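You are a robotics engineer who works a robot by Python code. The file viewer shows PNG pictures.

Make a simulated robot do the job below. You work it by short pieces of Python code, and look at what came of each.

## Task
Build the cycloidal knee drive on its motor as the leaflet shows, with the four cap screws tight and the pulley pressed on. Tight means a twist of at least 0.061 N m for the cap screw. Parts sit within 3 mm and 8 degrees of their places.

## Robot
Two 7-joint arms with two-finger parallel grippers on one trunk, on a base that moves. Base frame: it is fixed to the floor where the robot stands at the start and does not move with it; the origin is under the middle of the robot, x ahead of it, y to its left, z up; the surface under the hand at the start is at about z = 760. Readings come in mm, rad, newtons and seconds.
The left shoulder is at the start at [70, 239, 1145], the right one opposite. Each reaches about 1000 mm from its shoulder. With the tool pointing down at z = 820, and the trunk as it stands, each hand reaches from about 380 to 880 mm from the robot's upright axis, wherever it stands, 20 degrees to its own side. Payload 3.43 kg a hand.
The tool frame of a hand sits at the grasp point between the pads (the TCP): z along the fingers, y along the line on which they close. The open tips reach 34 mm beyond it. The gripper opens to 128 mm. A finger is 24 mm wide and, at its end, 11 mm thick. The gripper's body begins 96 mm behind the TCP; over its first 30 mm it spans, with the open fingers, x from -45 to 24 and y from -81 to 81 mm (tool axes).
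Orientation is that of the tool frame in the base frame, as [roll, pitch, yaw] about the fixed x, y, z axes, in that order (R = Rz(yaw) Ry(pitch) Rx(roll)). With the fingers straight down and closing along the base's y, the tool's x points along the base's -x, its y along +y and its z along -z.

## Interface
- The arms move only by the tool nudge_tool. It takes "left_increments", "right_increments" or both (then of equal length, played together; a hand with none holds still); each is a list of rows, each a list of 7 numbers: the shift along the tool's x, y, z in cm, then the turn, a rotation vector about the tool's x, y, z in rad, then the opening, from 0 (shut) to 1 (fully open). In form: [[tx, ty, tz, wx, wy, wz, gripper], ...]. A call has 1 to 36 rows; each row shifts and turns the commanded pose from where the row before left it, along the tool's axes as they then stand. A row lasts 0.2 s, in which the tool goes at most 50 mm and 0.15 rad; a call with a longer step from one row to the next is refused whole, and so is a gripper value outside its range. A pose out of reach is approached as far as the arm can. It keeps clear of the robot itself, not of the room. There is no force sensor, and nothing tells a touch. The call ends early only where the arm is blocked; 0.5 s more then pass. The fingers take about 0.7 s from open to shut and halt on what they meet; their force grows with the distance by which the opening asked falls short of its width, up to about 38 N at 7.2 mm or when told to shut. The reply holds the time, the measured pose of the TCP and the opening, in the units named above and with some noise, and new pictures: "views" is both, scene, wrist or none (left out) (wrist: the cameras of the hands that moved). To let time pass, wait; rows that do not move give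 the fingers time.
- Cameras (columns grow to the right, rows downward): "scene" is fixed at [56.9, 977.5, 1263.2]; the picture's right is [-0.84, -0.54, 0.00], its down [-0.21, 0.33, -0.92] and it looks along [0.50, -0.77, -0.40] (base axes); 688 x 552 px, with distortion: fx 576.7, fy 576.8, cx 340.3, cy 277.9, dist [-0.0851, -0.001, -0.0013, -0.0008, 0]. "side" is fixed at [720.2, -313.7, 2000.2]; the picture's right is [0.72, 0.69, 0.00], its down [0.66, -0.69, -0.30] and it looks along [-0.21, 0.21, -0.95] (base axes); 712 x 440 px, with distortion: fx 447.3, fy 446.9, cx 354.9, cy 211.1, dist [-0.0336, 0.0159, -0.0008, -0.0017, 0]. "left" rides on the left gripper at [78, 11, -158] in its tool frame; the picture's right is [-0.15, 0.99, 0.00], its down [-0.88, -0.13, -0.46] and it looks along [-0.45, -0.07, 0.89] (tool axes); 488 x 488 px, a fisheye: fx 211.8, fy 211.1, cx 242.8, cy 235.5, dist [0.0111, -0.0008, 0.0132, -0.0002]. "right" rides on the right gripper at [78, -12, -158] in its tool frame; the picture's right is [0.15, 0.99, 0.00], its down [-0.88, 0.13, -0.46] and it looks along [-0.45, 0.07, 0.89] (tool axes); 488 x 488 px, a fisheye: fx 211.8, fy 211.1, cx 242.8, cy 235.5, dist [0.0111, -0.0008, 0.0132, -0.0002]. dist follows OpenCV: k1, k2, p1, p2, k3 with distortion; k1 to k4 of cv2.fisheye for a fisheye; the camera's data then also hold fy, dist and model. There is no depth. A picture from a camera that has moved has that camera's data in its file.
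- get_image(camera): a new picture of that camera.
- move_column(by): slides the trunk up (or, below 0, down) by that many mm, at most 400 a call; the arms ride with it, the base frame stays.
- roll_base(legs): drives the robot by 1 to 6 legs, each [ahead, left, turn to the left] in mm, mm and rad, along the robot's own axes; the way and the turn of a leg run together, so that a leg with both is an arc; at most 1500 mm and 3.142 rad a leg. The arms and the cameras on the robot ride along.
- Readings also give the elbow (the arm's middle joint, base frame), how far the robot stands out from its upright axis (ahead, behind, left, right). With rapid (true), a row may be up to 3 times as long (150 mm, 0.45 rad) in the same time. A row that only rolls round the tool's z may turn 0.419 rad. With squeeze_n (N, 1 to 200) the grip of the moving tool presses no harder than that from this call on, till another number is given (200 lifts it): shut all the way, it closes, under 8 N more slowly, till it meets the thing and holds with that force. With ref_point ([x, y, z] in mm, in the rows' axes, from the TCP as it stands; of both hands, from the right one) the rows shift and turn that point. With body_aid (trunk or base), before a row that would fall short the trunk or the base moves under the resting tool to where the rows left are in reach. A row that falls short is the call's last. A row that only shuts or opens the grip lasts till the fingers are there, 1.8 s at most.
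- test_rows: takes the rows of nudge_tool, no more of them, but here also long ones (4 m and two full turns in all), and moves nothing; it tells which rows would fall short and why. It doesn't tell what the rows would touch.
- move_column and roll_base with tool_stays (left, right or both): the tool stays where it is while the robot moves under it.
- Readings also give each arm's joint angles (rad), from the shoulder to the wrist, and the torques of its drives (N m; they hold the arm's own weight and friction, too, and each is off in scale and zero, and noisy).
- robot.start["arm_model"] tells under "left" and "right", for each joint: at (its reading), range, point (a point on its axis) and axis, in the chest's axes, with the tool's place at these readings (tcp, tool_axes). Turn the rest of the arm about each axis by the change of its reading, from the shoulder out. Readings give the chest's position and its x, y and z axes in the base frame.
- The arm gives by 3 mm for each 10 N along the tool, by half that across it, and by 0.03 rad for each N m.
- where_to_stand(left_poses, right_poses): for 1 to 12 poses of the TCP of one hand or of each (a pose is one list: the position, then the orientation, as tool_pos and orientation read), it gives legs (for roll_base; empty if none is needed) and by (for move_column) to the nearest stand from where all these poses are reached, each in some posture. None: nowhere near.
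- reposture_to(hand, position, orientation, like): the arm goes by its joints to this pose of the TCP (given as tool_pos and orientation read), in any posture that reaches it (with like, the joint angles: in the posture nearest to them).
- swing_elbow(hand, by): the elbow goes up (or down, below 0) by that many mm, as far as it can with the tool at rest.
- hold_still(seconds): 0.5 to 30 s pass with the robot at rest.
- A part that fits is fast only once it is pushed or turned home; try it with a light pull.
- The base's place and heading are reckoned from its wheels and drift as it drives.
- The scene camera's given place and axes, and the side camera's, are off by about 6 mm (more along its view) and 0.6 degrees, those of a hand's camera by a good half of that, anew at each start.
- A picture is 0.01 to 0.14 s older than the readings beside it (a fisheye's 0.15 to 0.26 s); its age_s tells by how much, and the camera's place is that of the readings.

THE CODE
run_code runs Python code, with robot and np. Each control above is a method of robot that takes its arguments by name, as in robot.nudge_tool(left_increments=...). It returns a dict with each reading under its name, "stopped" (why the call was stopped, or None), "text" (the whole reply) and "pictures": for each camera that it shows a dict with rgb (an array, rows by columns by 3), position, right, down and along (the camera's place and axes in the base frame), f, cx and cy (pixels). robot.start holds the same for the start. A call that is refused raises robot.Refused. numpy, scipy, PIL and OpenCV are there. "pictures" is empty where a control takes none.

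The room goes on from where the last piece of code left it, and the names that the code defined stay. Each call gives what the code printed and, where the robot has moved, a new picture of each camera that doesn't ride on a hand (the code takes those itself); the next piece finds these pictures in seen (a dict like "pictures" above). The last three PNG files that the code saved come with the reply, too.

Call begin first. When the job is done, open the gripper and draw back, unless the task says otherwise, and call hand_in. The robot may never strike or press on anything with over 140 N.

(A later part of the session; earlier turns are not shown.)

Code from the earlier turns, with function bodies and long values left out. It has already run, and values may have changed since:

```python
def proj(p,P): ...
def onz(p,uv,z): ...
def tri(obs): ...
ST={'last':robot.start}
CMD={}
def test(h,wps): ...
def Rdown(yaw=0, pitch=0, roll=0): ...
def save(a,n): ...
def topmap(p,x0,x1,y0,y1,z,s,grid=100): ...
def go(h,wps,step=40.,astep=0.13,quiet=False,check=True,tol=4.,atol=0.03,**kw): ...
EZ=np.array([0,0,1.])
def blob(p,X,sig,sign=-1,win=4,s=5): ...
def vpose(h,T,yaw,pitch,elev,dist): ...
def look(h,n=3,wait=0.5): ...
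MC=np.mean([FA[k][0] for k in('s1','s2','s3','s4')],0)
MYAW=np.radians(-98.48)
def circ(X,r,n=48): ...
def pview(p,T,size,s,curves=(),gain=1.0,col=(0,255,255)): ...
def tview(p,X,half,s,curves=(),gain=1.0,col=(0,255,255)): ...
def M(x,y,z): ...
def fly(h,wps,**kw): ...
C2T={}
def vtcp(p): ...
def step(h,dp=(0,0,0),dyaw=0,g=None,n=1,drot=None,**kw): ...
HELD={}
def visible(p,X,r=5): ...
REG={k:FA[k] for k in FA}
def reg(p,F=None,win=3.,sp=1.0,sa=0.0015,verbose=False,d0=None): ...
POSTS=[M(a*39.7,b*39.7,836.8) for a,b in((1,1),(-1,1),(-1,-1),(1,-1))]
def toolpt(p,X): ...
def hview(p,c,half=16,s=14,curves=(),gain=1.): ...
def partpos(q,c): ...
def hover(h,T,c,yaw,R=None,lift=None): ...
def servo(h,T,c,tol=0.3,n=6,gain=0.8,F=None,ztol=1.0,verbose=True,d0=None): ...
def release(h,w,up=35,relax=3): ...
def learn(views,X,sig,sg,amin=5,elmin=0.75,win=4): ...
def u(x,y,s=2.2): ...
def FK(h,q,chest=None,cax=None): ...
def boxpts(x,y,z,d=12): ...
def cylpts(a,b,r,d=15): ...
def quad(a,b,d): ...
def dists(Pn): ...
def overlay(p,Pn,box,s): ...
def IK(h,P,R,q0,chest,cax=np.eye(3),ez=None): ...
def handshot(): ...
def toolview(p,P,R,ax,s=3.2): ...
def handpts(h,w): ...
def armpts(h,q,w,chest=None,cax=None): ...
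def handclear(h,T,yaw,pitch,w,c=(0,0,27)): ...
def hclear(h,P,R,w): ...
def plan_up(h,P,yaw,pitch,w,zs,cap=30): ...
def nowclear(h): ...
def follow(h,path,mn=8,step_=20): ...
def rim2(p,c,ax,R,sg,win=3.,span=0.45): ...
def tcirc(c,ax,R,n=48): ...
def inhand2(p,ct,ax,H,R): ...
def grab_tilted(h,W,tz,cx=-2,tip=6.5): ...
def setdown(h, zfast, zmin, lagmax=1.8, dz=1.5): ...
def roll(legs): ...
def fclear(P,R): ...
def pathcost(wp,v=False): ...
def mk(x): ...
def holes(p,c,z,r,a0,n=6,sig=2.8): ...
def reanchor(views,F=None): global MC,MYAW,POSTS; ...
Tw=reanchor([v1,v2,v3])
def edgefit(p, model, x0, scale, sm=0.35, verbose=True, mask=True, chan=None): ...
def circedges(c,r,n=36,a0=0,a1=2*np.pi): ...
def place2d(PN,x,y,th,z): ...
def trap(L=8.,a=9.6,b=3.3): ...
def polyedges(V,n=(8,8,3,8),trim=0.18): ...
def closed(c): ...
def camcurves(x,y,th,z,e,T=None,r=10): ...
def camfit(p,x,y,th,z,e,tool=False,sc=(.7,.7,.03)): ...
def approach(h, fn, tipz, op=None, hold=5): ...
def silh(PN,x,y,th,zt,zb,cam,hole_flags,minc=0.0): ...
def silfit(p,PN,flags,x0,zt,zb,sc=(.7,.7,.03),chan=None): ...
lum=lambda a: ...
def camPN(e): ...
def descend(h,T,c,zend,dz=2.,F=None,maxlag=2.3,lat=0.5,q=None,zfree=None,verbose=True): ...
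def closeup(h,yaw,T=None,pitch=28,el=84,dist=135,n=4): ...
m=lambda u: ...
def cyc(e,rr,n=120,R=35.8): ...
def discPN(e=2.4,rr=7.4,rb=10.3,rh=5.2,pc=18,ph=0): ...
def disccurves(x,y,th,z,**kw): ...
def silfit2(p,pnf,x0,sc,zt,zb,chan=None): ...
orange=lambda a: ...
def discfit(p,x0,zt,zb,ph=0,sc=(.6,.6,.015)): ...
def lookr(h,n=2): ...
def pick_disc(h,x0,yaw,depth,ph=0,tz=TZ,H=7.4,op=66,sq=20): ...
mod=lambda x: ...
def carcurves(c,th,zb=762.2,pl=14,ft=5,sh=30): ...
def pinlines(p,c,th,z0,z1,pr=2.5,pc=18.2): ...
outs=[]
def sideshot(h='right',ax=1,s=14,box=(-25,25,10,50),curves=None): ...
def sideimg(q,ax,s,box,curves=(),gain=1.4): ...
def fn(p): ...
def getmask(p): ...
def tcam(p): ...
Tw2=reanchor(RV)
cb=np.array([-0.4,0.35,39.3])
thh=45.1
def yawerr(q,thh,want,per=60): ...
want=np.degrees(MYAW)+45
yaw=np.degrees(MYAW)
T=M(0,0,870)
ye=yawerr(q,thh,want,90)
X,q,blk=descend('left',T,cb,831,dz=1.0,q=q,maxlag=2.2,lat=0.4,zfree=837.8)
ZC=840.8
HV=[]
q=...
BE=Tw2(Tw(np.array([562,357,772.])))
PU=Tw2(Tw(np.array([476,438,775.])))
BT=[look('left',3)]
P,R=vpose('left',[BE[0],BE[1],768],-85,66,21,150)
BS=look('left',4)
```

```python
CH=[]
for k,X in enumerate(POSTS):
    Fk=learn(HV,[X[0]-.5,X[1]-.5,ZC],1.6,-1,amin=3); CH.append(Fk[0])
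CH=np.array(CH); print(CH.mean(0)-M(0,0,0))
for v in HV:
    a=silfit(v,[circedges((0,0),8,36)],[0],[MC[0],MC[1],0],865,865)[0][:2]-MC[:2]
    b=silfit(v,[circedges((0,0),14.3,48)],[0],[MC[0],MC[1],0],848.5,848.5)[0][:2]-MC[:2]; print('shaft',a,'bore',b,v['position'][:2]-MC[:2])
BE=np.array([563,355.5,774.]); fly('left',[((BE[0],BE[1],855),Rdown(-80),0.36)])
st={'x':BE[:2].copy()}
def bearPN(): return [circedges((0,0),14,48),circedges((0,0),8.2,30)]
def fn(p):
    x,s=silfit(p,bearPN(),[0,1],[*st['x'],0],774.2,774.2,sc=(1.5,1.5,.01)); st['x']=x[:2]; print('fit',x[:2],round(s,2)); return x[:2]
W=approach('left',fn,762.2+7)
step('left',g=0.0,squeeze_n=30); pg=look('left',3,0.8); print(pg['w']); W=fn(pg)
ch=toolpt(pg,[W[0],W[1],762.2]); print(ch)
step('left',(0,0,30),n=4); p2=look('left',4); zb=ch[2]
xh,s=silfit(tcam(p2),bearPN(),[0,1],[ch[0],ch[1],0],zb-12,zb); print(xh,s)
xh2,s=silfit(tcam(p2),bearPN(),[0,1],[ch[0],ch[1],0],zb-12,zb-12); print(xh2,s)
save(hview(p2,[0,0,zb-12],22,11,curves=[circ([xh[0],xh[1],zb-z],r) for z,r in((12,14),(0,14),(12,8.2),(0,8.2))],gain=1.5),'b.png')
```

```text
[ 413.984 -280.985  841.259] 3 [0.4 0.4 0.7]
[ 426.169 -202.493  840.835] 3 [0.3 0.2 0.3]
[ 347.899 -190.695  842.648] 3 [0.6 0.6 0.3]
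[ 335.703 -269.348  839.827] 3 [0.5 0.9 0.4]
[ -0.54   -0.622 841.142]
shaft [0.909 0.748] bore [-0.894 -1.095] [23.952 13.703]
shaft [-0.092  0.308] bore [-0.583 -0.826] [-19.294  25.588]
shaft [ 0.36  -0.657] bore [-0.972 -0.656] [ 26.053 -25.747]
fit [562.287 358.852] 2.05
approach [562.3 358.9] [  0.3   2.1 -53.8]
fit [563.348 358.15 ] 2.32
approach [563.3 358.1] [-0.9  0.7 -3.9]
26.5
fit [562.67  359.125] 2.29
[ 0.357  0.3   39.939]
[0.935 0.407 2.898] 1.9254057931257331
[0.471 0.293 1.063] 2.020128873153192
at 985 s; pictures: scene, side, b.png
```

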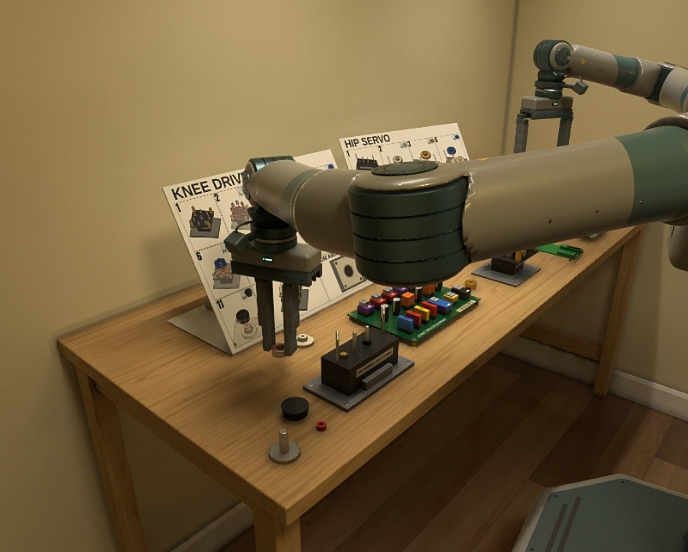

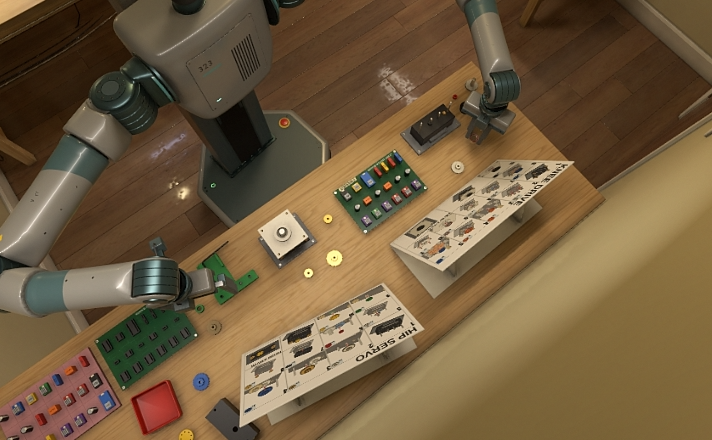

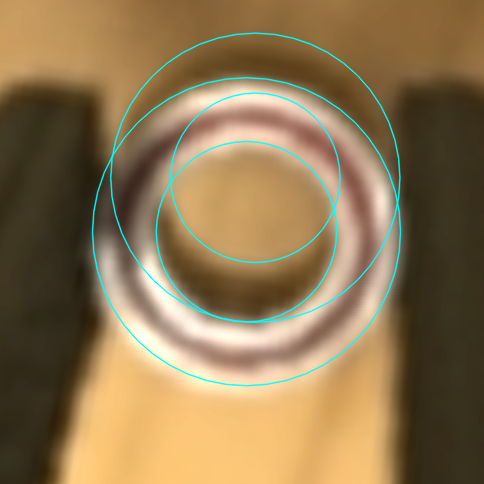

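```python
cb=np.array([0.5,0.3,zb+0.3]); HELD['left']=[((0.5,0.3),14,zb-12,zb)]
RC=dict(REG); 
for k,X in enumerate(POSTS): RC['c%d'%k]=(np.array([X[0]-.54,X[1]-.62,840.8]),1.6,-1)
fly('left',[(CMD['left'][0]*[1,1,0]+[0,0,940],None),((420,50,940),Rdown(-98))])
T=M(0,0,869)+[0.3,0.1,0]
hover('left',T+EZ*8,cb,-98.7,lift=940)
q,e=servo('left',T,cb,tol=0.35,F=RC)
X,q,blk=descend('left',T,cb,854,dz=1.5,q=q,maxlag=2.5,zfree=864,F=RC)
```

```text
servo e [ 0.    2.84 -8.75] d [0.1 0.5 0.6] nf 7 rms 0.26 tilt [-3.  1.]
 servo e [ 0.49 -0.95 -0.36] d [ 0.1 -0.1  0.7] nf 6 rms 0.19 tilt [-3. -1.]
 servo e [-0.04  0.85 -0.12] d [ 0.5 -0.4  1.7] nf 7 rms 0.37 tilt [-3.  1.]
 servo e [-0.09  0.05 -0.08] d [-0.7 -0.1 -0.1] nf 7 rms 0.3 tilt [-4.  2.]
 z 869.0 lag 1.4 0.9 e [-0.1 -0.1] nf 7 tq [-0.1  0.8  1.2  0.  -0.1  0.2  0.1]
 z 867.1 lag 1.0 1.4 e [ 0.  -0.7] nf 5 tq [-0.1 -0.7  1.4  0.1 -0.   0.   0.1]
 z 866.3 lag 1.7 1.0 e [0.7 0. ] nf 7 tq [-0.6 -1.2  0.2 -0.1 -0.1  0.2  0.1]
 z 863.8 lag 0.7 0.8 e [0.2 0.6] nf 7 tq [ 0.1  0.1  0.3 -0.8 -0.1  0.1  0. ]
 z 862.0 lag 0.4 0.4 e [-0.2 -0.5] nf 7 tq [ 0.   0.6  0.4  0.1  0.  -0.1  0.1]
 z 861.5 lag 1.4 0.7 e [ 0.2 -0.5] nf 7 tq [ 0.  -0.3  0.2  0.4 -0.1 -0.1  0. ]
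 z 859.8 lag 1.2 1.3 e [ 0.3 -0.4] nf 7 tq [ 0.2  0.4  0.7 -0.9  0.1 -0.2  0.1]
 z 859.2 lag 2.1 1.6 e [-0.3 -0.5] nf 7 tq [ 0.3 -0.3  0.1  0.2 -0.2 -0.   0.1]
 z 857.9 lag 2.3 1.5 e [-0.5 -0.4] nf 7 tq [ 0.1  0.1 -0.1  0.4 -0.   0.2  0. ]
 z 856.4 lag 2.4 0.5 e [ 0.3 -0.5] nf 7 tq [-0.3 -0.8 -0.6 -0.4 -0.1  0.1  0.1]
 z 854.8 lag 0.8 0.5 e [-0.2 -0.4] nf 7 tq [ 0.3 -0.3  0.4  0.2  0.1 -0.   0.1]
at 1003 s; pictures: scene, side
```

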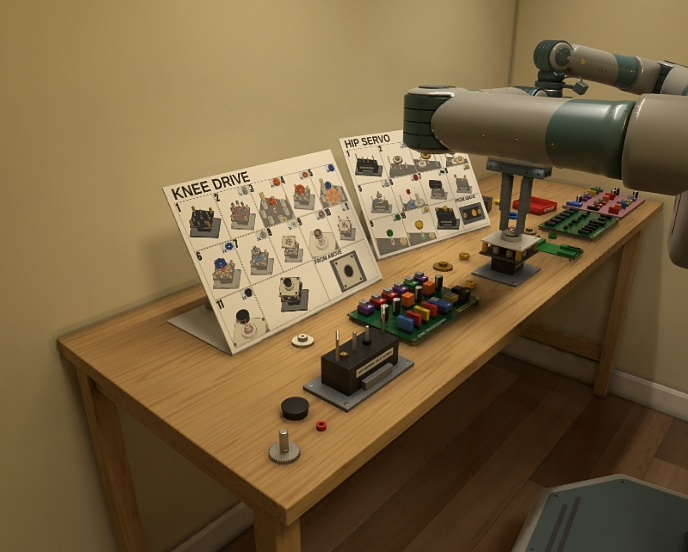

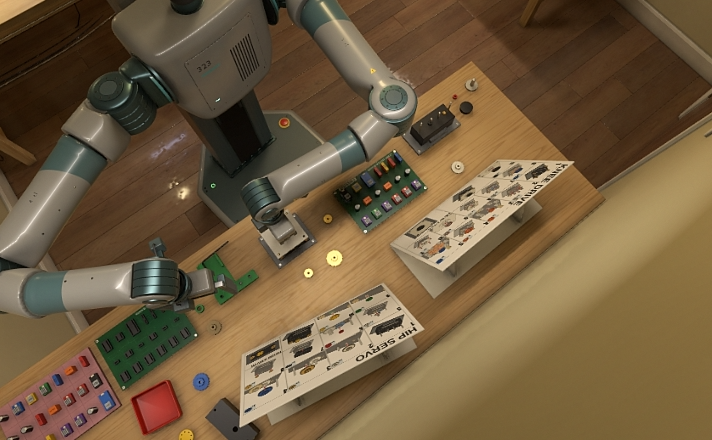

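```python
T=M(0,0,852)+[-0.4,-0.45,0]
q,e=servo('left',T,cb,tol=0.35,F=RC,n=4)
X,q,blk=descend('left',T,cb,835,dz=1.2,q=q,maxlag=2.8,zfree=848,F=RC)
save(tview(q,M(0,0,852),32,8,[circ([X[0],X[1],X[2]+12],14)],1.3),'a.png')
```

```text
servo e [-0.76 -0.74 -2.77] d [ 0.1 -0.8  0.4] nf 7 rms 0.34 tilt [-4.  0.]
 servo e [-0.25 -0.09 -0.6 ] d [ 0.1 -0.   0.6] nf 7 rms 0.35 tilt [-2.  2.]
 z 852.4 lag 1.0 -0.7 e [0.1 0.2] nf 7 tq [-0.  -1.1  1.   0.2 -0.   0.5  0.1]
 z 850.6 lag 0.4 1.8 e [-0.   0.1] nf 7 tq [-1.1  0.7  0.   1.4  0.2  0.4  0. ]
 z 849.6 lag 0.6 0.8 e [ 0.7 -0.1] nf 7 tq [ 0.   0.7  0.8 -0.1 -0.1  0.4  0.1]
 z 848.4 lag 0.6 -1.2 e [0.3 0.5] nf 5 tq [-1.   0.7  0.3 -0.2 -0.2  0.   0. ]
 z 846.4 lag -0.2 0.5 e [ 0.  -0.8] nf 7 tq [ 0.5 -0.1 -0.2 -0.4 -0.3  0.   0. ]
 z 845.3 lag -0.1 1.6 e [-0.2 -0.4] nf 7 tq [-1.1  1.7 -0.4  1.4  0.2 -0.1  0.1]
 z 845.5 lag 1.3 2.8 e [-0.4 -0.3] nf 7 tq [-2.1  1.3 -1.2 -0.2  0.1 -0.3 -0.1]
 z 845.5 lag 2.5 4.0 e [-0.2 -0.2] nf 7 tq [-3.8 -0.8 -1.3 -0.2 -0.1  0.2  0.1]
at 1009 s; pictures: scene, side, a.png
```

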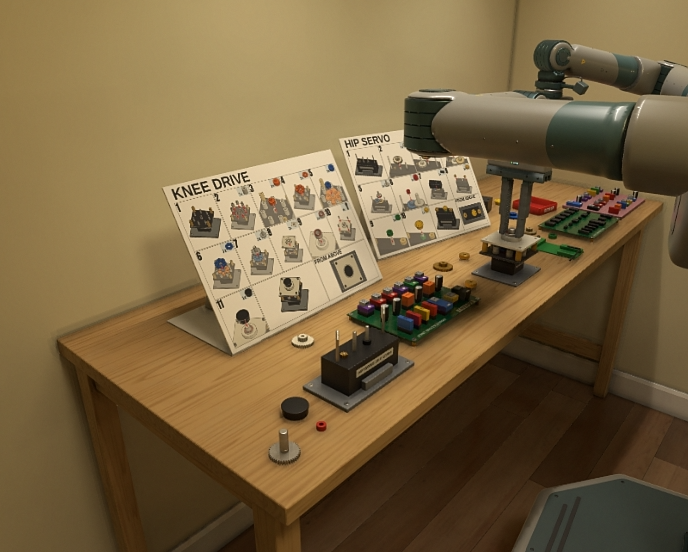

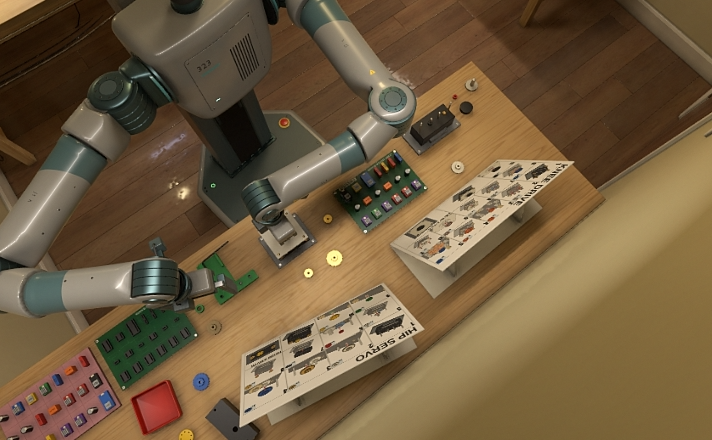

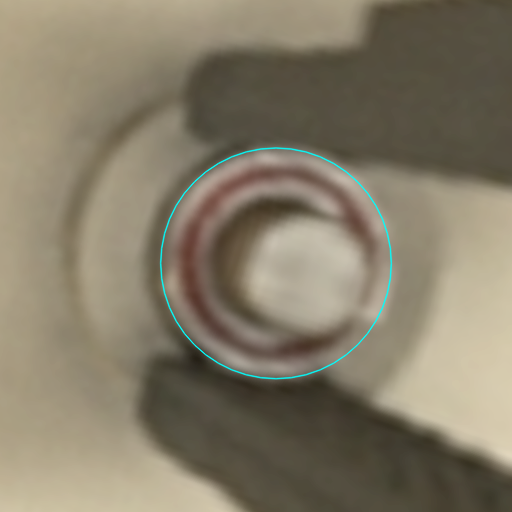

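```python
step('left',(0,0,4.5))
q,e=servo('left',M(0,0,846.3)+[0.1,0.1,0],cb,tol=0.3,n=5,ztol=1.5)
release('left',34,12,0)
q=reg(look('left',3)); print([ (k,np.round(blob(q,[X[0],X[1],ZC],1.6,-1,3)[0][:2]-X[:2],2).tolist()) for k,X in enumerate(POSTS) if visible(q,[X[0],X[1],ZC],5)])
step('left',g=19/128); step('left')
tipc=np.array([0,0,34.5])
q,e=servo('left',M(0,0,860),tipc,tol=0.6,n=3,ztol=1.5)
X,q,blk=descend('left',M(0,0,0),tipc,843,dz=1.5,q=q,maxlag=5,zfree=857)
```

```text
servo e [ 0.1   0.09 -0.91] d [-0.   0.1  1.2] nf 5 rms 0.18 tilt [-3.  1.]
[(1, [-0.0, 0.11]), (2, [-1.37, -1.36])]
 servo e [ 0.2   0.37 -4.67] d [-0.2  1.  -0. ] nf 5 rms 0.13 tilt [-4.  0.]
 servo e [ 0.67 -0.3  -0.23] d [-1.   0.4  1.4] nf 5 rms 0.17 tilt [-2.  1.]
 servo e [ 0.53 -0.31 -0.2 ] d [-0.8  0.4  1.3] nf 5 rms 0.18 tilt [-3.  1.]
 z 859.9 lag 1.2 0.2 e [ 0.2 -0.1] nf 5 tq [ 0.2 -0.7 -0.  -0.3 -0.   0.1 -0.1]
 z 857.5 lag 0.3 -0.7 e [0.2 0.3] nf 5 tq [-0.2 -0.5  0.6 -0.4 -0.1  0.1 -0.1]
 z 856.2 lag 0.5 0.2 e [-0.1  0.3] nf 5 tq [-0.9 -0.5  0.4 -0.7 -0.1  0.2 -0.2]
 z 855.3 lag 1.1 1.5 e [-0.4  0.3] nf 5 tq [-1.   0.6  0.  -0.2 -0.   0.2 -0.1]
 z 855.3 lag 2.6 3.0 e [-0.5  0.4] nf 5 tq [-1.9 -0.3 -0.4 -0.8 -0.2  0.2 -0.1]
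 z 854.9 lag 3.7 4.4 e [-0.7  0.3] nf 5 tq [-3.4 -0.1 -1.7  1.2  0.4  0.2 -0.1]
 z 854.9 lag 5.2 5.9 e [-0.8  0.3] nf 5 tq [-5.5 -0.1 -2.7  0.7  0.3  0.5 -0.1]
at 1019 s; pictures: scene, side
```

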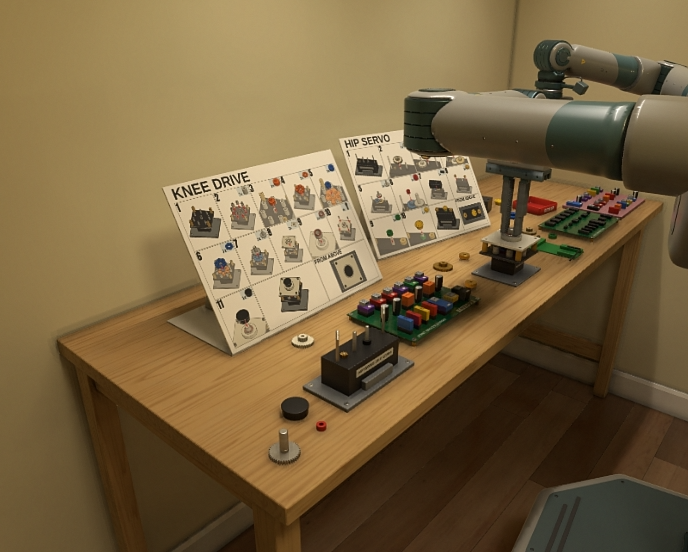

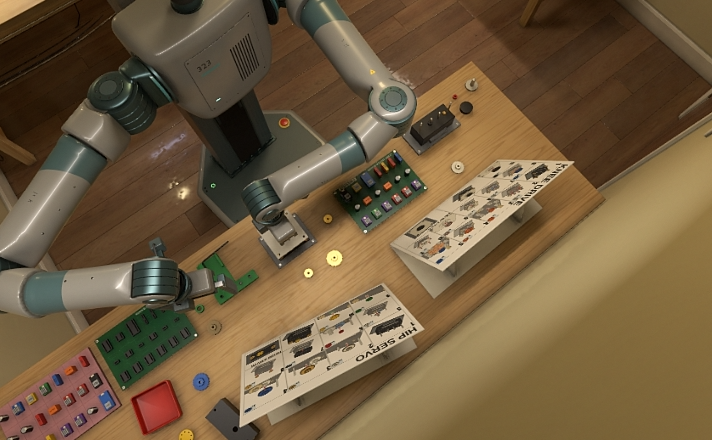

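```python
for i in range(3):
    step('left',(0,0,-2.2)); q=reg(look('left',1,0.5)); print(partpos(q,tipc)[2].round(1),ST['last']['left_joint torques'])
step('left',(0,0,12),n=3); step('left',(0,0,50),n=3)
P,R=vpose('left',M(0,0,838),-98.7,72,6,150); print(P,P+R@C2T['left'][0],P+R@np.array([12,0,34]))
test('left',[(P+[0,40,80],R,0.95),(P,R)])
```

```text
854.9 [12.6, -1.63, 3.23, -0.8, 0.34, 0.48, 0.0]
854.8 [11.62, -1.29, 2.24, -0.1, 0.27, 0.57, 0.01]
854.8 [9.51, -2.08, 0.0, -1.09, 0.31, 0.57, 0.08]
[ 366.795 -258.496  879.037] [406.626 -88.292 850.101] [ 362.464 -286.794  857.118]
every row is in reach
at 1024 s; pictures: scene, side
```

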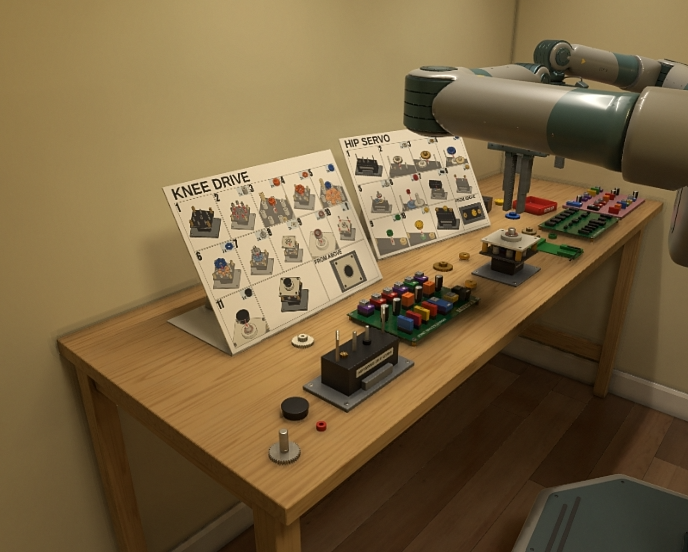

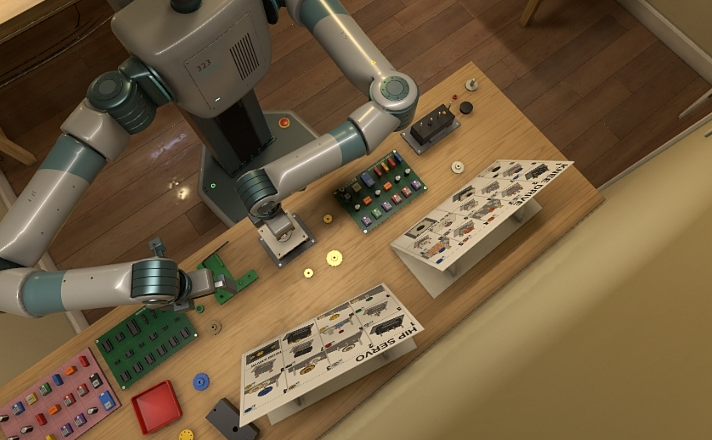

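```python
def elbowup(h,zmin=1000):
    e=ST['last'][h+'_elbow'][2]
    if e<zmin:
        ST['last']=robot.swing_elbow(hand=h,by=float(zmin+40-e)); print('elbow',e,'->',ST['last'][h+'_elbow'])
def staged(h,wps,zmin=1000,step_=25):
    for w in wps:
        fly(h,[w],step=step_); elbowup(h,zmin); assert ST['last'][h+'_elbow'][2]>zmin-90
staged('left',[(P+[0,30,90],Rdown(-98.7,25),0.95),(None,Rdown(-98.7,50)),(None,R),(P+[0,0,40],None),(P,None)])
q=look('left',4); print(ST['last']['left_elbow']); SIDE1=q
save(pview(q,M(-20,0,835),(130,80),10,gain=1.5),'a.png')
staged('left',[(P+[0,0,90],None),(None,Rdown(-98.7,35)),((420,120,980),Rdown(-70))])
```

```text
elbow 933.6 -> [397.9, 331.7, 1041.7]
elbow 987.7 -> [408.9, 294.6, 1032.6]
[408.9, 294.6, 1032.6]
at 1043 s; pictures: scene, side, a.png
```

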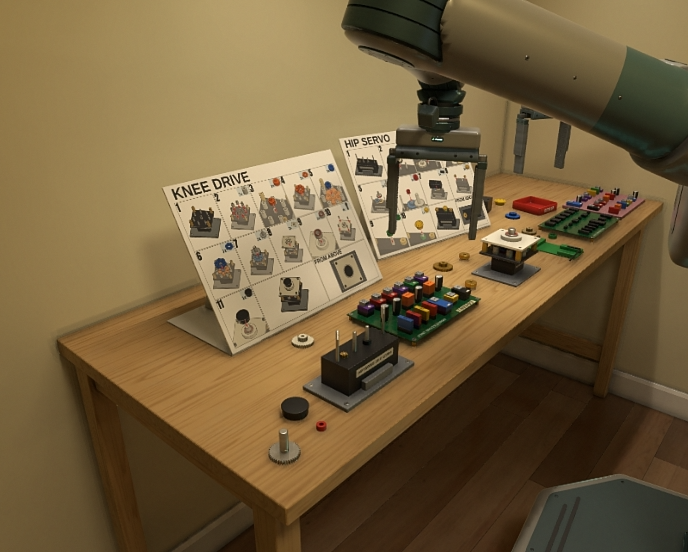

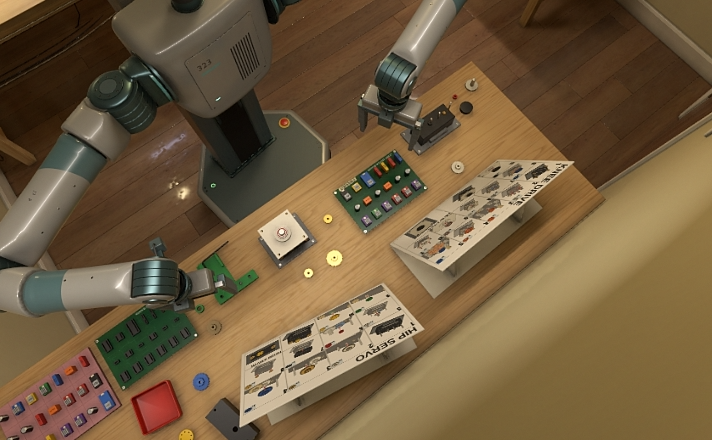

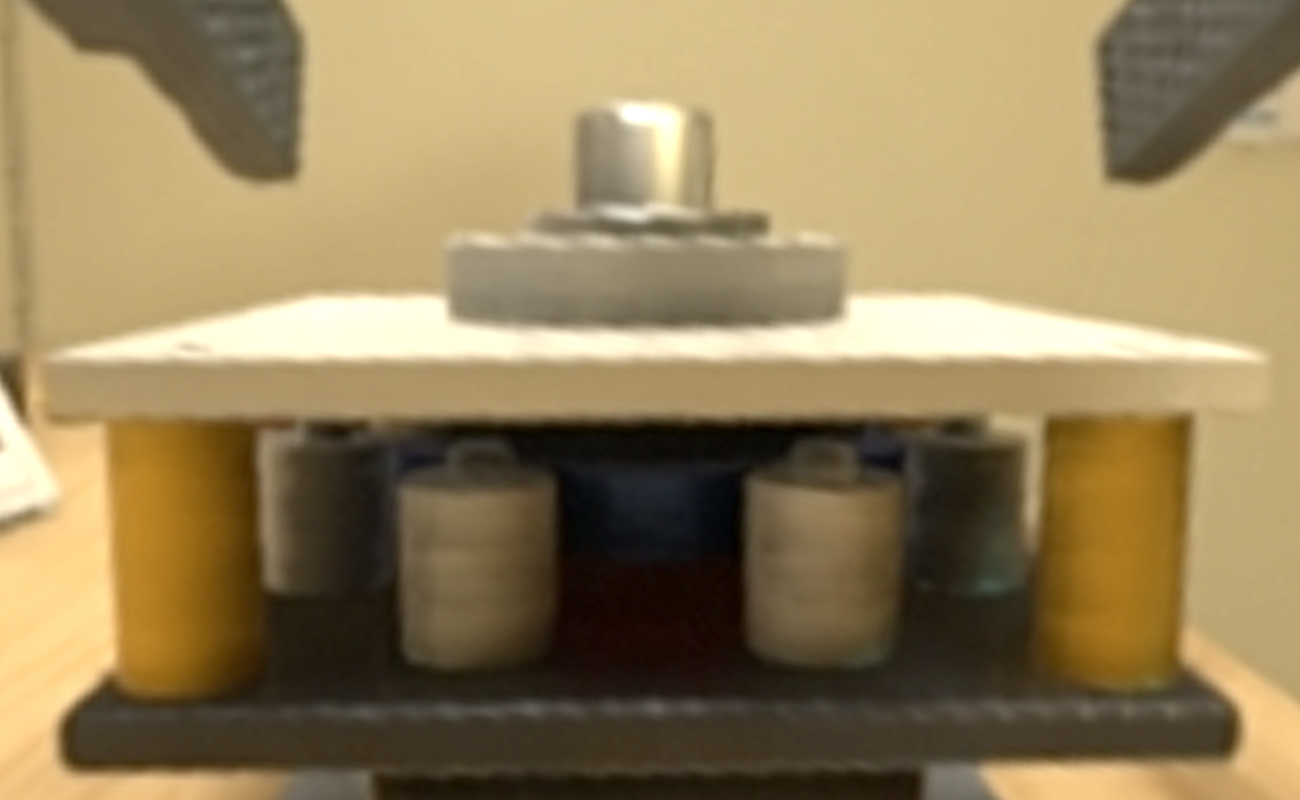

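```python
TW=lambda X:Tw2(Tw(np.array(X,float)))
SC0=[TW([392,-376,780]),TW([387.5,-406,780]),TW([383,-436,780]),TW([379,-466,780])]; KC=TW([280,-420,775]); print(SC0,KC)
SVs=[]
fly('right',[((390,-430,870),Rdown(-98),0.6)]); SVs.append(look('right',3))
fly('right',[((400,-430,870),Rdown(-8))]); SVs.append(look('right',3))
fly('right',[((300,-430,870),Rdown(-98))]); SVs.append(look('right',3))
P,R=vpose('right',(SC0[1]+SC0[2])/2,-8,60,32,125); print(P,P+R@C2T['right'][0],P+R@np.array([12,0,34]))
test('right',[(P+EZ*80,R),(P,R)])
P2,R2=vpose('right',KC,-188,55,35,140); print(P2,P2+R2@C2T['right'][0],P2+R2@np.array([12,0,34]))
test('right',[(P2+EZ*80,Rdown(-130,20)),(P2+EZ*80,R2),(P2,R2)])
topmap(SVs[2],230,420,-500,-330,775,5,10).save('a.png')
```

```text
[array([ 386.792, -376.763,  780.   ]), array([ 382.158, -406.743,  780.   ]), array([ 377.523, -436.722,  780.   ]), array([ 373.389, -466.704,  780.   ])] [ 274.596 -420.261  775.   ]
[ 450.657 -419.567  834.79 ] [ 277.775 -406.749  848.373] [ 473.874 -422.83   807.398]
right hand would fall short: row 1, 2, 3 (row 1: joint 4 at its end (1 is at the shoulder); short by 59.0 mm and 0.698 rad; another posture of the arm reaches the last pose; with body_aid the robot looks for a place from which the rows are in reach)
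[ 214.021 -423.865  828.569] [ 385.079 -436.428  857.177] [ 193.257 -420.947  799.238]
right hand would fall short: row 1, 2 (row 1: joint 4 at its end (1 is at the shoulder); short by 81.0 mm and 0.559 rad; another posture of the arm reaches the last pose; with body_aid the robot looks for a place from which the rows are in reach)
at 1053 s; pictures: scene, side, a.png
```

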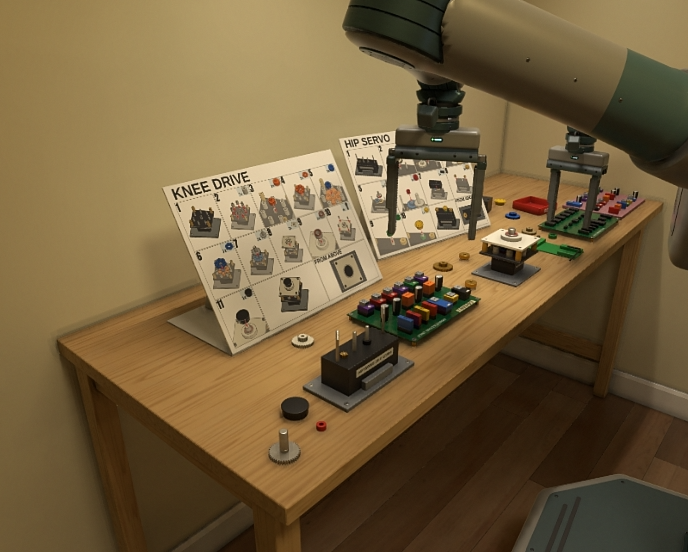

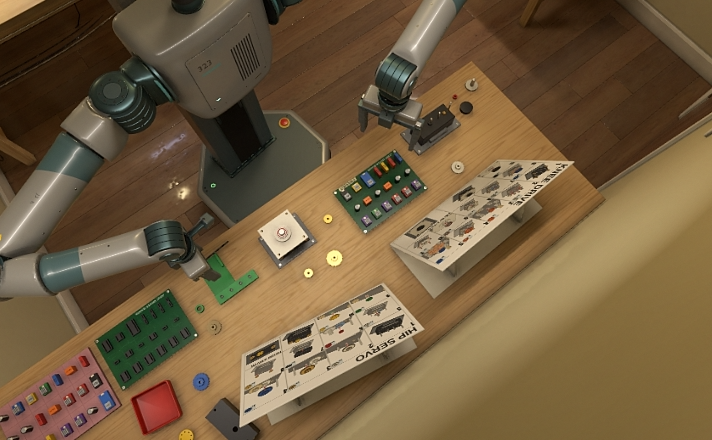

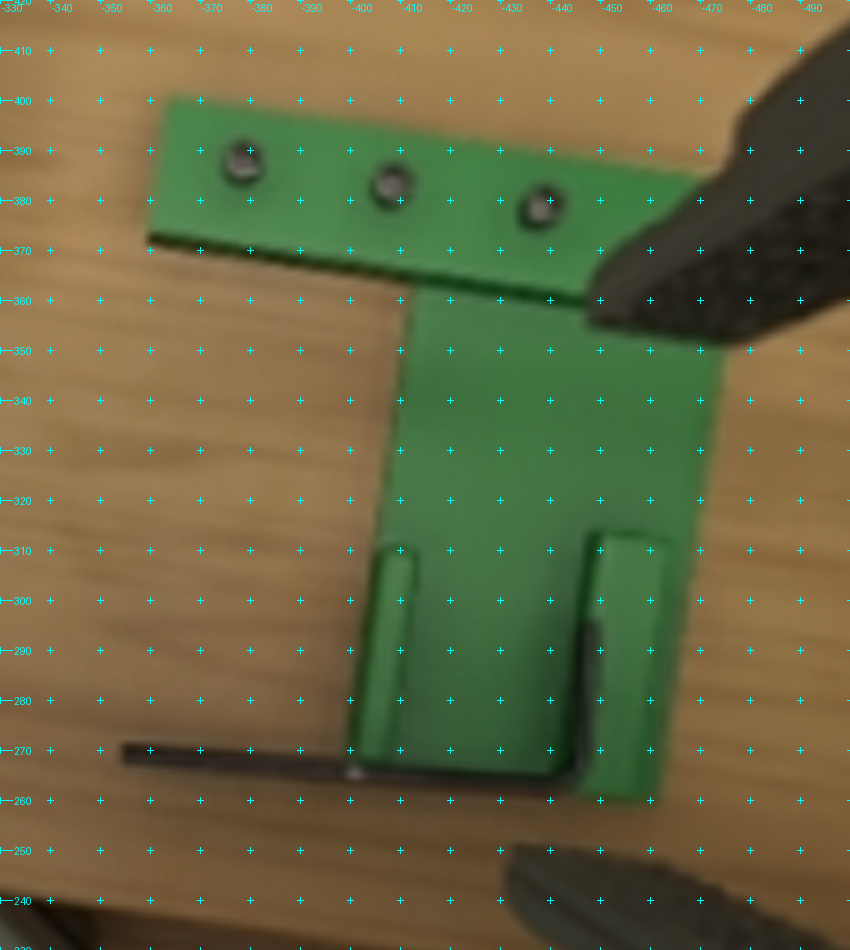

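```python
P,R=vpose('right',(SC0[1]+SC0[2])/2,-170,55,33,125); print(P,P+R@C2T['right'][0],P+R@np.array([12,0,34]),hclear('right',P,R,80))
staged('right',[((380,-430,900),Rdown(-150)),(P+EZ*70,R,0.6),(P,None)],zmin=960); print(nowclear('right'))
SS=look('right',5); step('right',(0,0,70),n=4); fly('right',[((390,-430,900),Rdown(-120))])
save(pview(SS,(SC0[1]+SC0[2])/2-EZ*3,(110,40),12,gain=1.8),'a.png')
```

```text
[ 313.647 -445.59   821.349] [ 480.215 -404.677  849.957] [ 292.997 -449.231  792.017] [280.717 350.132  77.061]
{'wall': (302, 274), 'knee': (351, 354), 'hip': (76, 97)}
at 1065 s; pictures: scene, side, a.png
```

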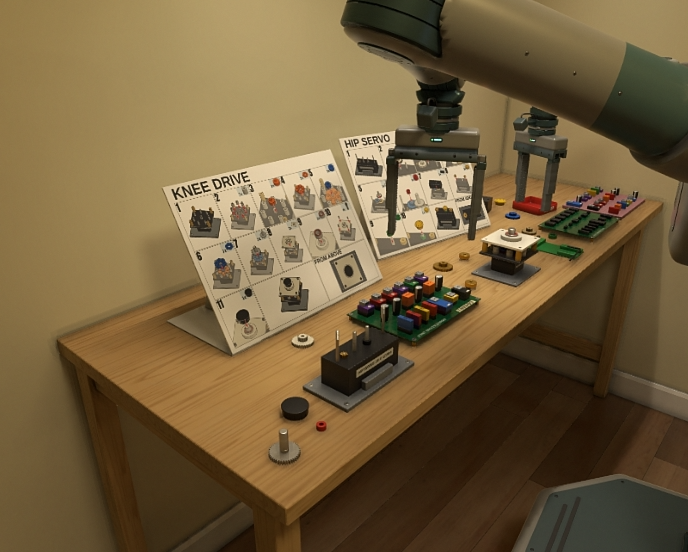

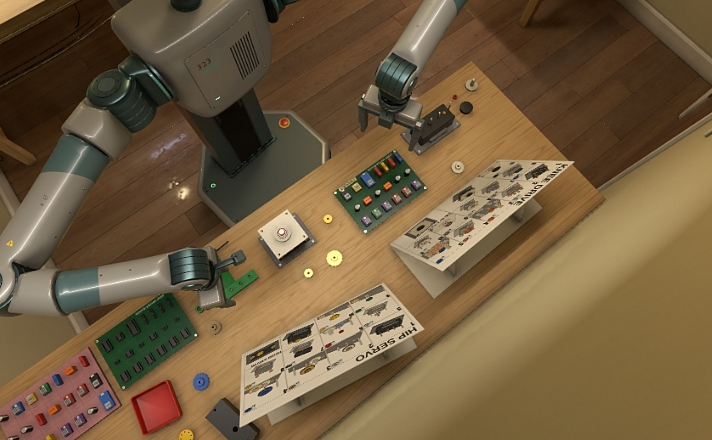

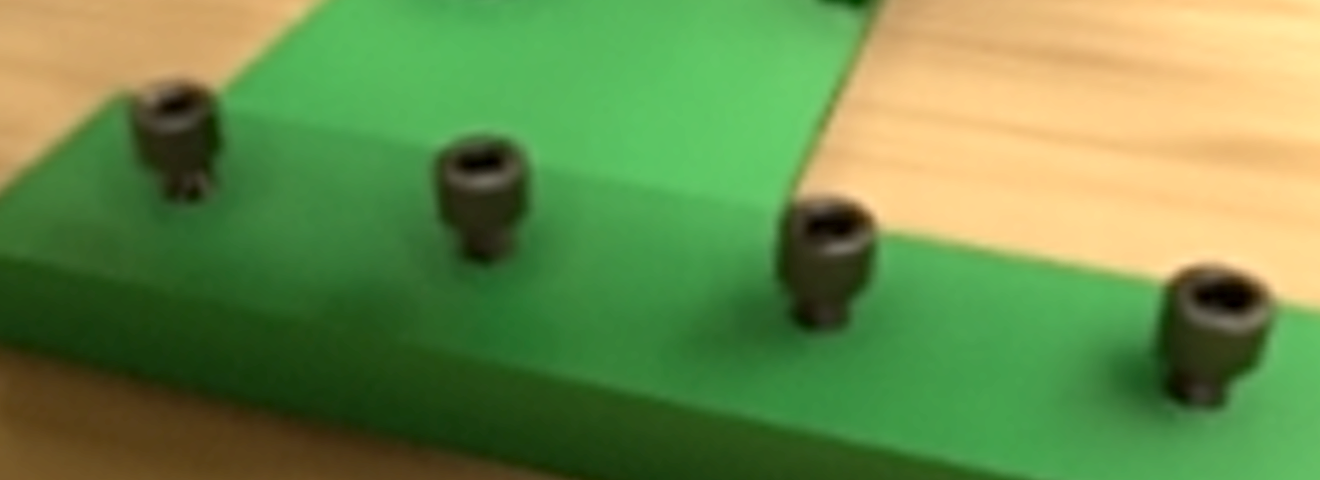

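```python
def pv2uv(p,T,size,s,x,y):
    T=np.array(T,float); d=T-p['position']; d/=np.linalg.norm(d); u_=np.cross(d,EZ); u_/=np.linalg.norm(u_); v_=np.cross(d,u_)
    return proj(p,T+u_*((x+.5)/s-size[0]/2)+v_*((y+.5)/s-size[1]/2))[0]
Tc=(SC0[1]+SC0[2])/2-EZ*3; SCR=[]
green=lambda a:((a[...,1]-a[...,0]*0.9))[...,None]
for k,px in enumerate(((1222,296),(829,222),(482,161),(175,103))):
    uv=pv2uv(SS,Tc,(110,40),12,*px); X=SC0[k].copy(); X[2]=783
    for it in range(2):
        o=[(SS,uv)]
        for v in SVs:
            if visible(v,X,6):
                x,s=silfit(v,[circedges((0,0),4.2,24)],[0],[X[0],X[1],0],X[2],X[2]-5,sc=(1.2,1.2,.01),chan=green); o.append((v,proj(v,[x[0],x[1],X[2]])[0]))
        X,res=tri(o)
    print(X,np.round(res,1).tolist()); SCR.append(X)
cur=[]
for X in SCR:
    Xs=onz(SS,pv2uv(SS,Tc,(110,40),12,*((1222,296),(829,222),(482,161),(175,103))[len(cur)//3]),X[2])[0]
    cur+=[circ(Xs,4.25),circ(Xs-EZ*5,4.25),circ(Xs-EZ*10,2.5)]
save(pview(SS,Tc,(110,40),12,cur,gain=1.8),'a.png')
```

```text
[ 387.153 -378.372  781.693] [[0.2, -0.7], [-0.7, -0.2], [-0.0, -0.3], [0.9, 0.2]]
[ 382.563 -407.93   781.787] [[0.5, -0.6], [-0.8, -0.3], [0.0, -0.2], [0.8, 0.2]]
[ 378.222 -437.375  781.669] [[0.6, -0.5], [-0.6, -0.2], [0.1, -0.4], [0.8, 0.3]]
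[ 374.003 -466.785  782.285] [[1.0, 0.1], [-0.4, -0.3], [0.2, 0.2]]
at 1065 s; pictures: a.png
```

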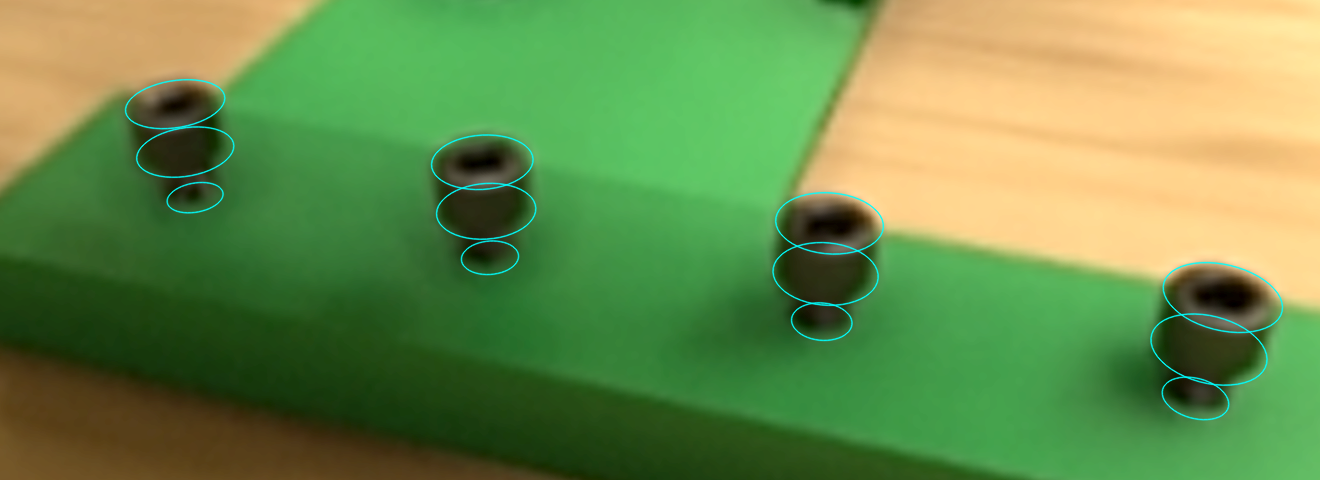

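```python
def pick_screw(k,yaw=-98,depth=4.0):
    h='right'; X=SCR[k].copy(); X[2]=782
    fly(h,[((X[0],X[1],max(CMD[h][0][2],880)),Rdown(yaw),0.16),((X[0],X[1],845),None)])
    st={'x':X[:2].copy()}
    def fn(p):
        x,s=silfit(p,[circedges((0,0),4.1,24)],[0],[*st['x'],0],782,777,sc=(1.2,1.2,.01),chan=green); st['x']=x[:2]; return x[:2]
    for it in range(4):
        p=look(h,2); W=fn(p); P,R=vtcp(p); d=np.array([W[0],W[1],782-depth])-35.5*R[:,2]-P; print(' screw',W.round(1),d.round(1)); assert np.linalg.norm(d[:2])<6
        if it==0: step(h,(d[0],d[1],0)); step(h,(0,0,d[2]+5),n=3)
        elif it>1 and np.linalg.norm(d[:2])<0.8 and abs(d[2])<0.7: break
        elif it<3: step(h,d*(1 if it==1 else .8))
    step(h,g=0.0,squeeze_n=200); pg=look(h,3,0.8); print('w',pg['w'])
    step(h,(0,0,8),n=4); step(h,(0,0,25),n=3); p2=look(h,4); return p2
p2=pick_screw(0)
fly('right',[(CMD['right'][0]*[1,1,0]+[0,0,930],None),((450,-330,1000),Rdown(-90))])
Rl=Rdown(-90,78); cam=np.array([450,-330+105,1000-42.]); Pl=cam-Rl@C2T['left'][0]; print(Pl)
LW=[(Pl+[0,260,30],Rdown(-90,40),1.0),(Pl+[0,200,0],Rl),(Pl+[0,130,0],Rl)]
staged('left',LW,zmin=1020); test('left',[(Pl,Rl)])
save(hview(p2,[0,0,32],14,14,gain=1.8),'b.png')
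```

```text
screw [ 386.5 -377.1] [ -1.2   0.6 -34.7]
 screw [ 386.9 -378.1] [-0.1  0.1 -6.3]
 screw [ 386.  -377.4] [-0.  -0.3 -0.6]
w 7.1
[ 436.372 -395.292 1004.994]
every row is in reach
at 1087 s; pictures: scene, side, b.png
```

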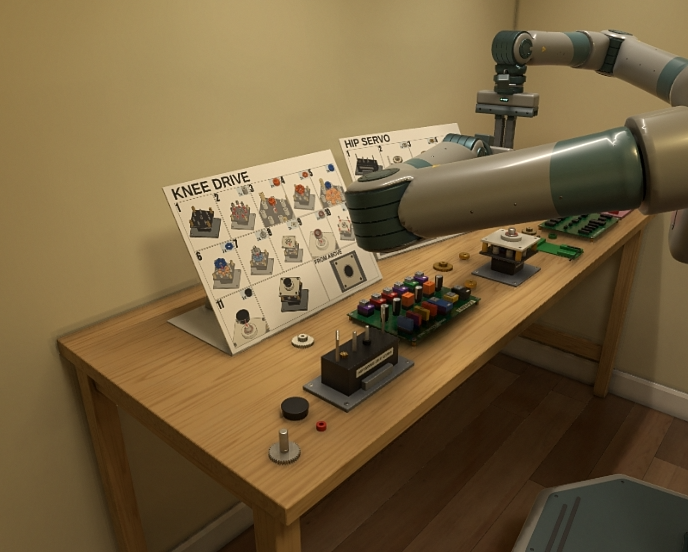

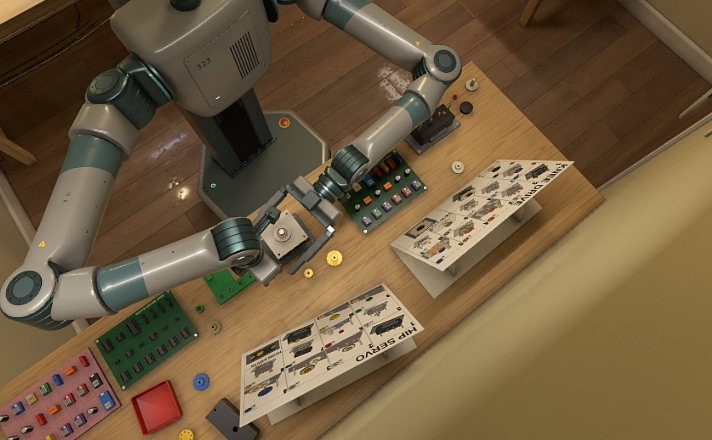

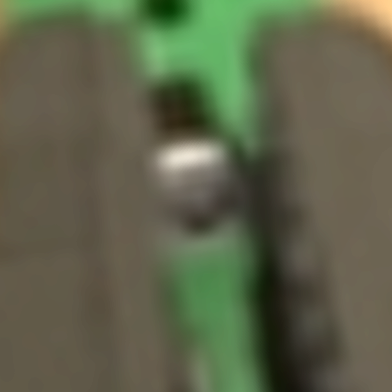

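```python
Pl=Pl+[0,12,0]; go('left',[(Pl,Rl)],step=20,tol=6,quiet=True)
S1=sideshot('right')
fly('right',[(None,Rdown(0))]); S2=sideshot('right')
fly('right',[(None,Rdown(-90))])
save(np.hstack([sideimg(S1,1,18,(-20,20,20,55)),sideimg(S2,0,18,(-20,20,20,55))]),'a.png')
```

```text
cam in tool [120.729   2.098  42.43 ]
cam in tool [ -0.65  119.624  44.277]
at 1097 s; pictures: scene, side, a.png
```

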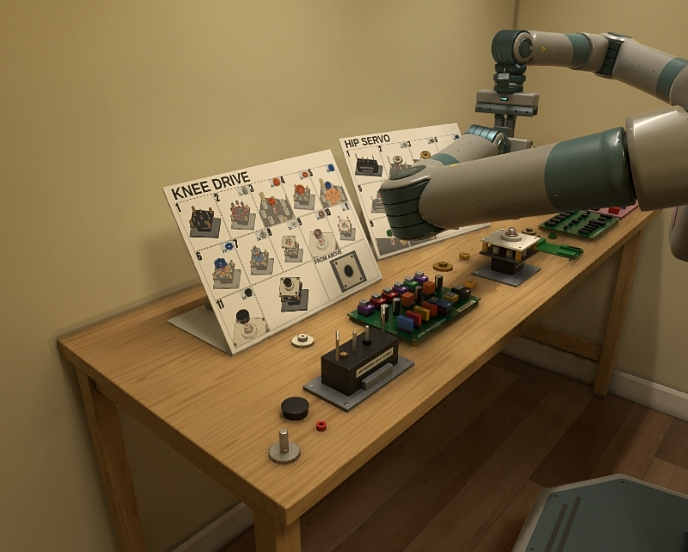

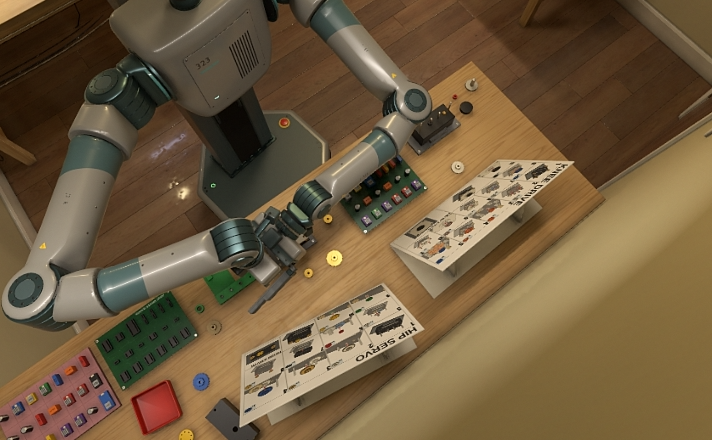

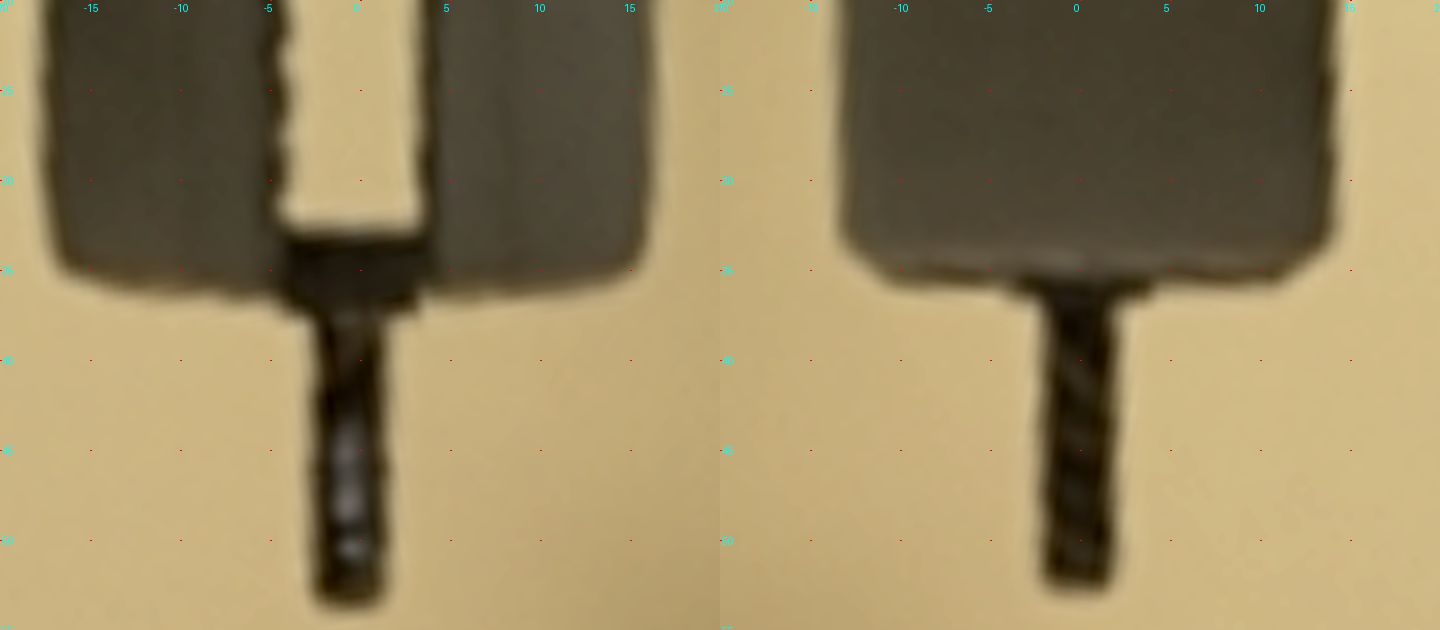

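```python
staged('left',[LW[2],LW[1],LW[0],((420,150,980),Rdown(-70))],zmin=1020)
HELD['right']=[((0,0),4,31,53)]
HV=[]
for P,y in(((395,-300,925),-98),((455,-255,925),-8),((330,-260,925),-170),((430,-190,925),35)):
    fly('right',[(P,Rdown(y))]); q=reg(look('right',3),verbose=True); HV.append(q)
    print([ (k,np.round(blob(q,[X[0],X[1],841.3],1.6,-1,3)[0][:2]-X[:2],2).tolist()) for k,X in enumerate(POSTS) if visible(q,[X[0],X[1],841.3],5)])
CH=np.array([learn(HV,[X[0]-.3,X[1]-.3,841.3],1.6,-1,amin=3)[0] for X in POSTS]); print(CH-np.array(POSTS),CH.mean(0)-M(0,0,0))
outs=[]
for k,X in enumerate(POSTS):
    q=min(HV,key=lambda q:np.linalg.norm((q['position']-X)[:2])); print(k,(q['position']-X)[:2]); outs.append(tview(q,[X[0],X[1],842],7,22,[circ([X[0],X[1],842],2.7)],1.3))
save(np.hstack(outs),'a.png')
```

```text
reg [-1.351  0.398 -0.003] [ 0.078  0.883 -0.038] rms 0.08 ['g1', 'g2', 'b1', 'g3', 'b2']
[(0, [0.12, -0.71]), (1, [-0.35, -0.29]), (2, [-0.15, -0.63]), (3, [0.11, -0.49])]
reg [-1.641  0.464 -0.495] [ 0.644  0.303 -0.66 ] rms 0.09 ['g1', 'b1', 'g3', 'b2', 'g4']
[(0, [-0.32, -0.95]), (1, [-0.57, -0.85]), (2, [-0.1, -1.29]), (3, [0.16, -0.93])]
reg [-1.413  0.343  0.128] [ 0.977  0.27  -0.585] rms 0.1 ['g1', 'g2', 'b1', 'g3', 'b2', 'g4']
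[(0, [0.13, -0.25]), (1, [-0.25, -0.85]), (2, [-0.08, -0.76]), (3, [0.35, -1.09])]
Traceback (most recent call last):
  File "code108", line 6, in <module>
    fly('right',[(P,Rdown(y))]); q=reg(look('right',3),verbose=True); HV.append(q)
    ~~~^^^^^^^^^^^^^^^^^^^^^^^^
  File "code25", line 4, in fly
    go(h,wps,**kw); settle(h,1,1.5,0.008)
    ~~^^^^^^^^^^^^
  File "code12", line 12, in go
    if 'every row is in reach' not in t: raise RuntimeError('REACH: '+t)
                                         ^^^^^^^^^^^^^^^^^^^^^^^^^^^^^^^
RuntimeError: REACH: right hand would fall short: row 15, 16, 17, 18, 19, 20, 21 (row 15: joint 3, 7 at its end (1 is at the shoulder); short by 2.0 mm and 0.07 rad; another posture of the arm reaches the last pose; with body_aid the robot looks for a place from which the rows are in reach)
at 1120 s; pictures: scene, side
```

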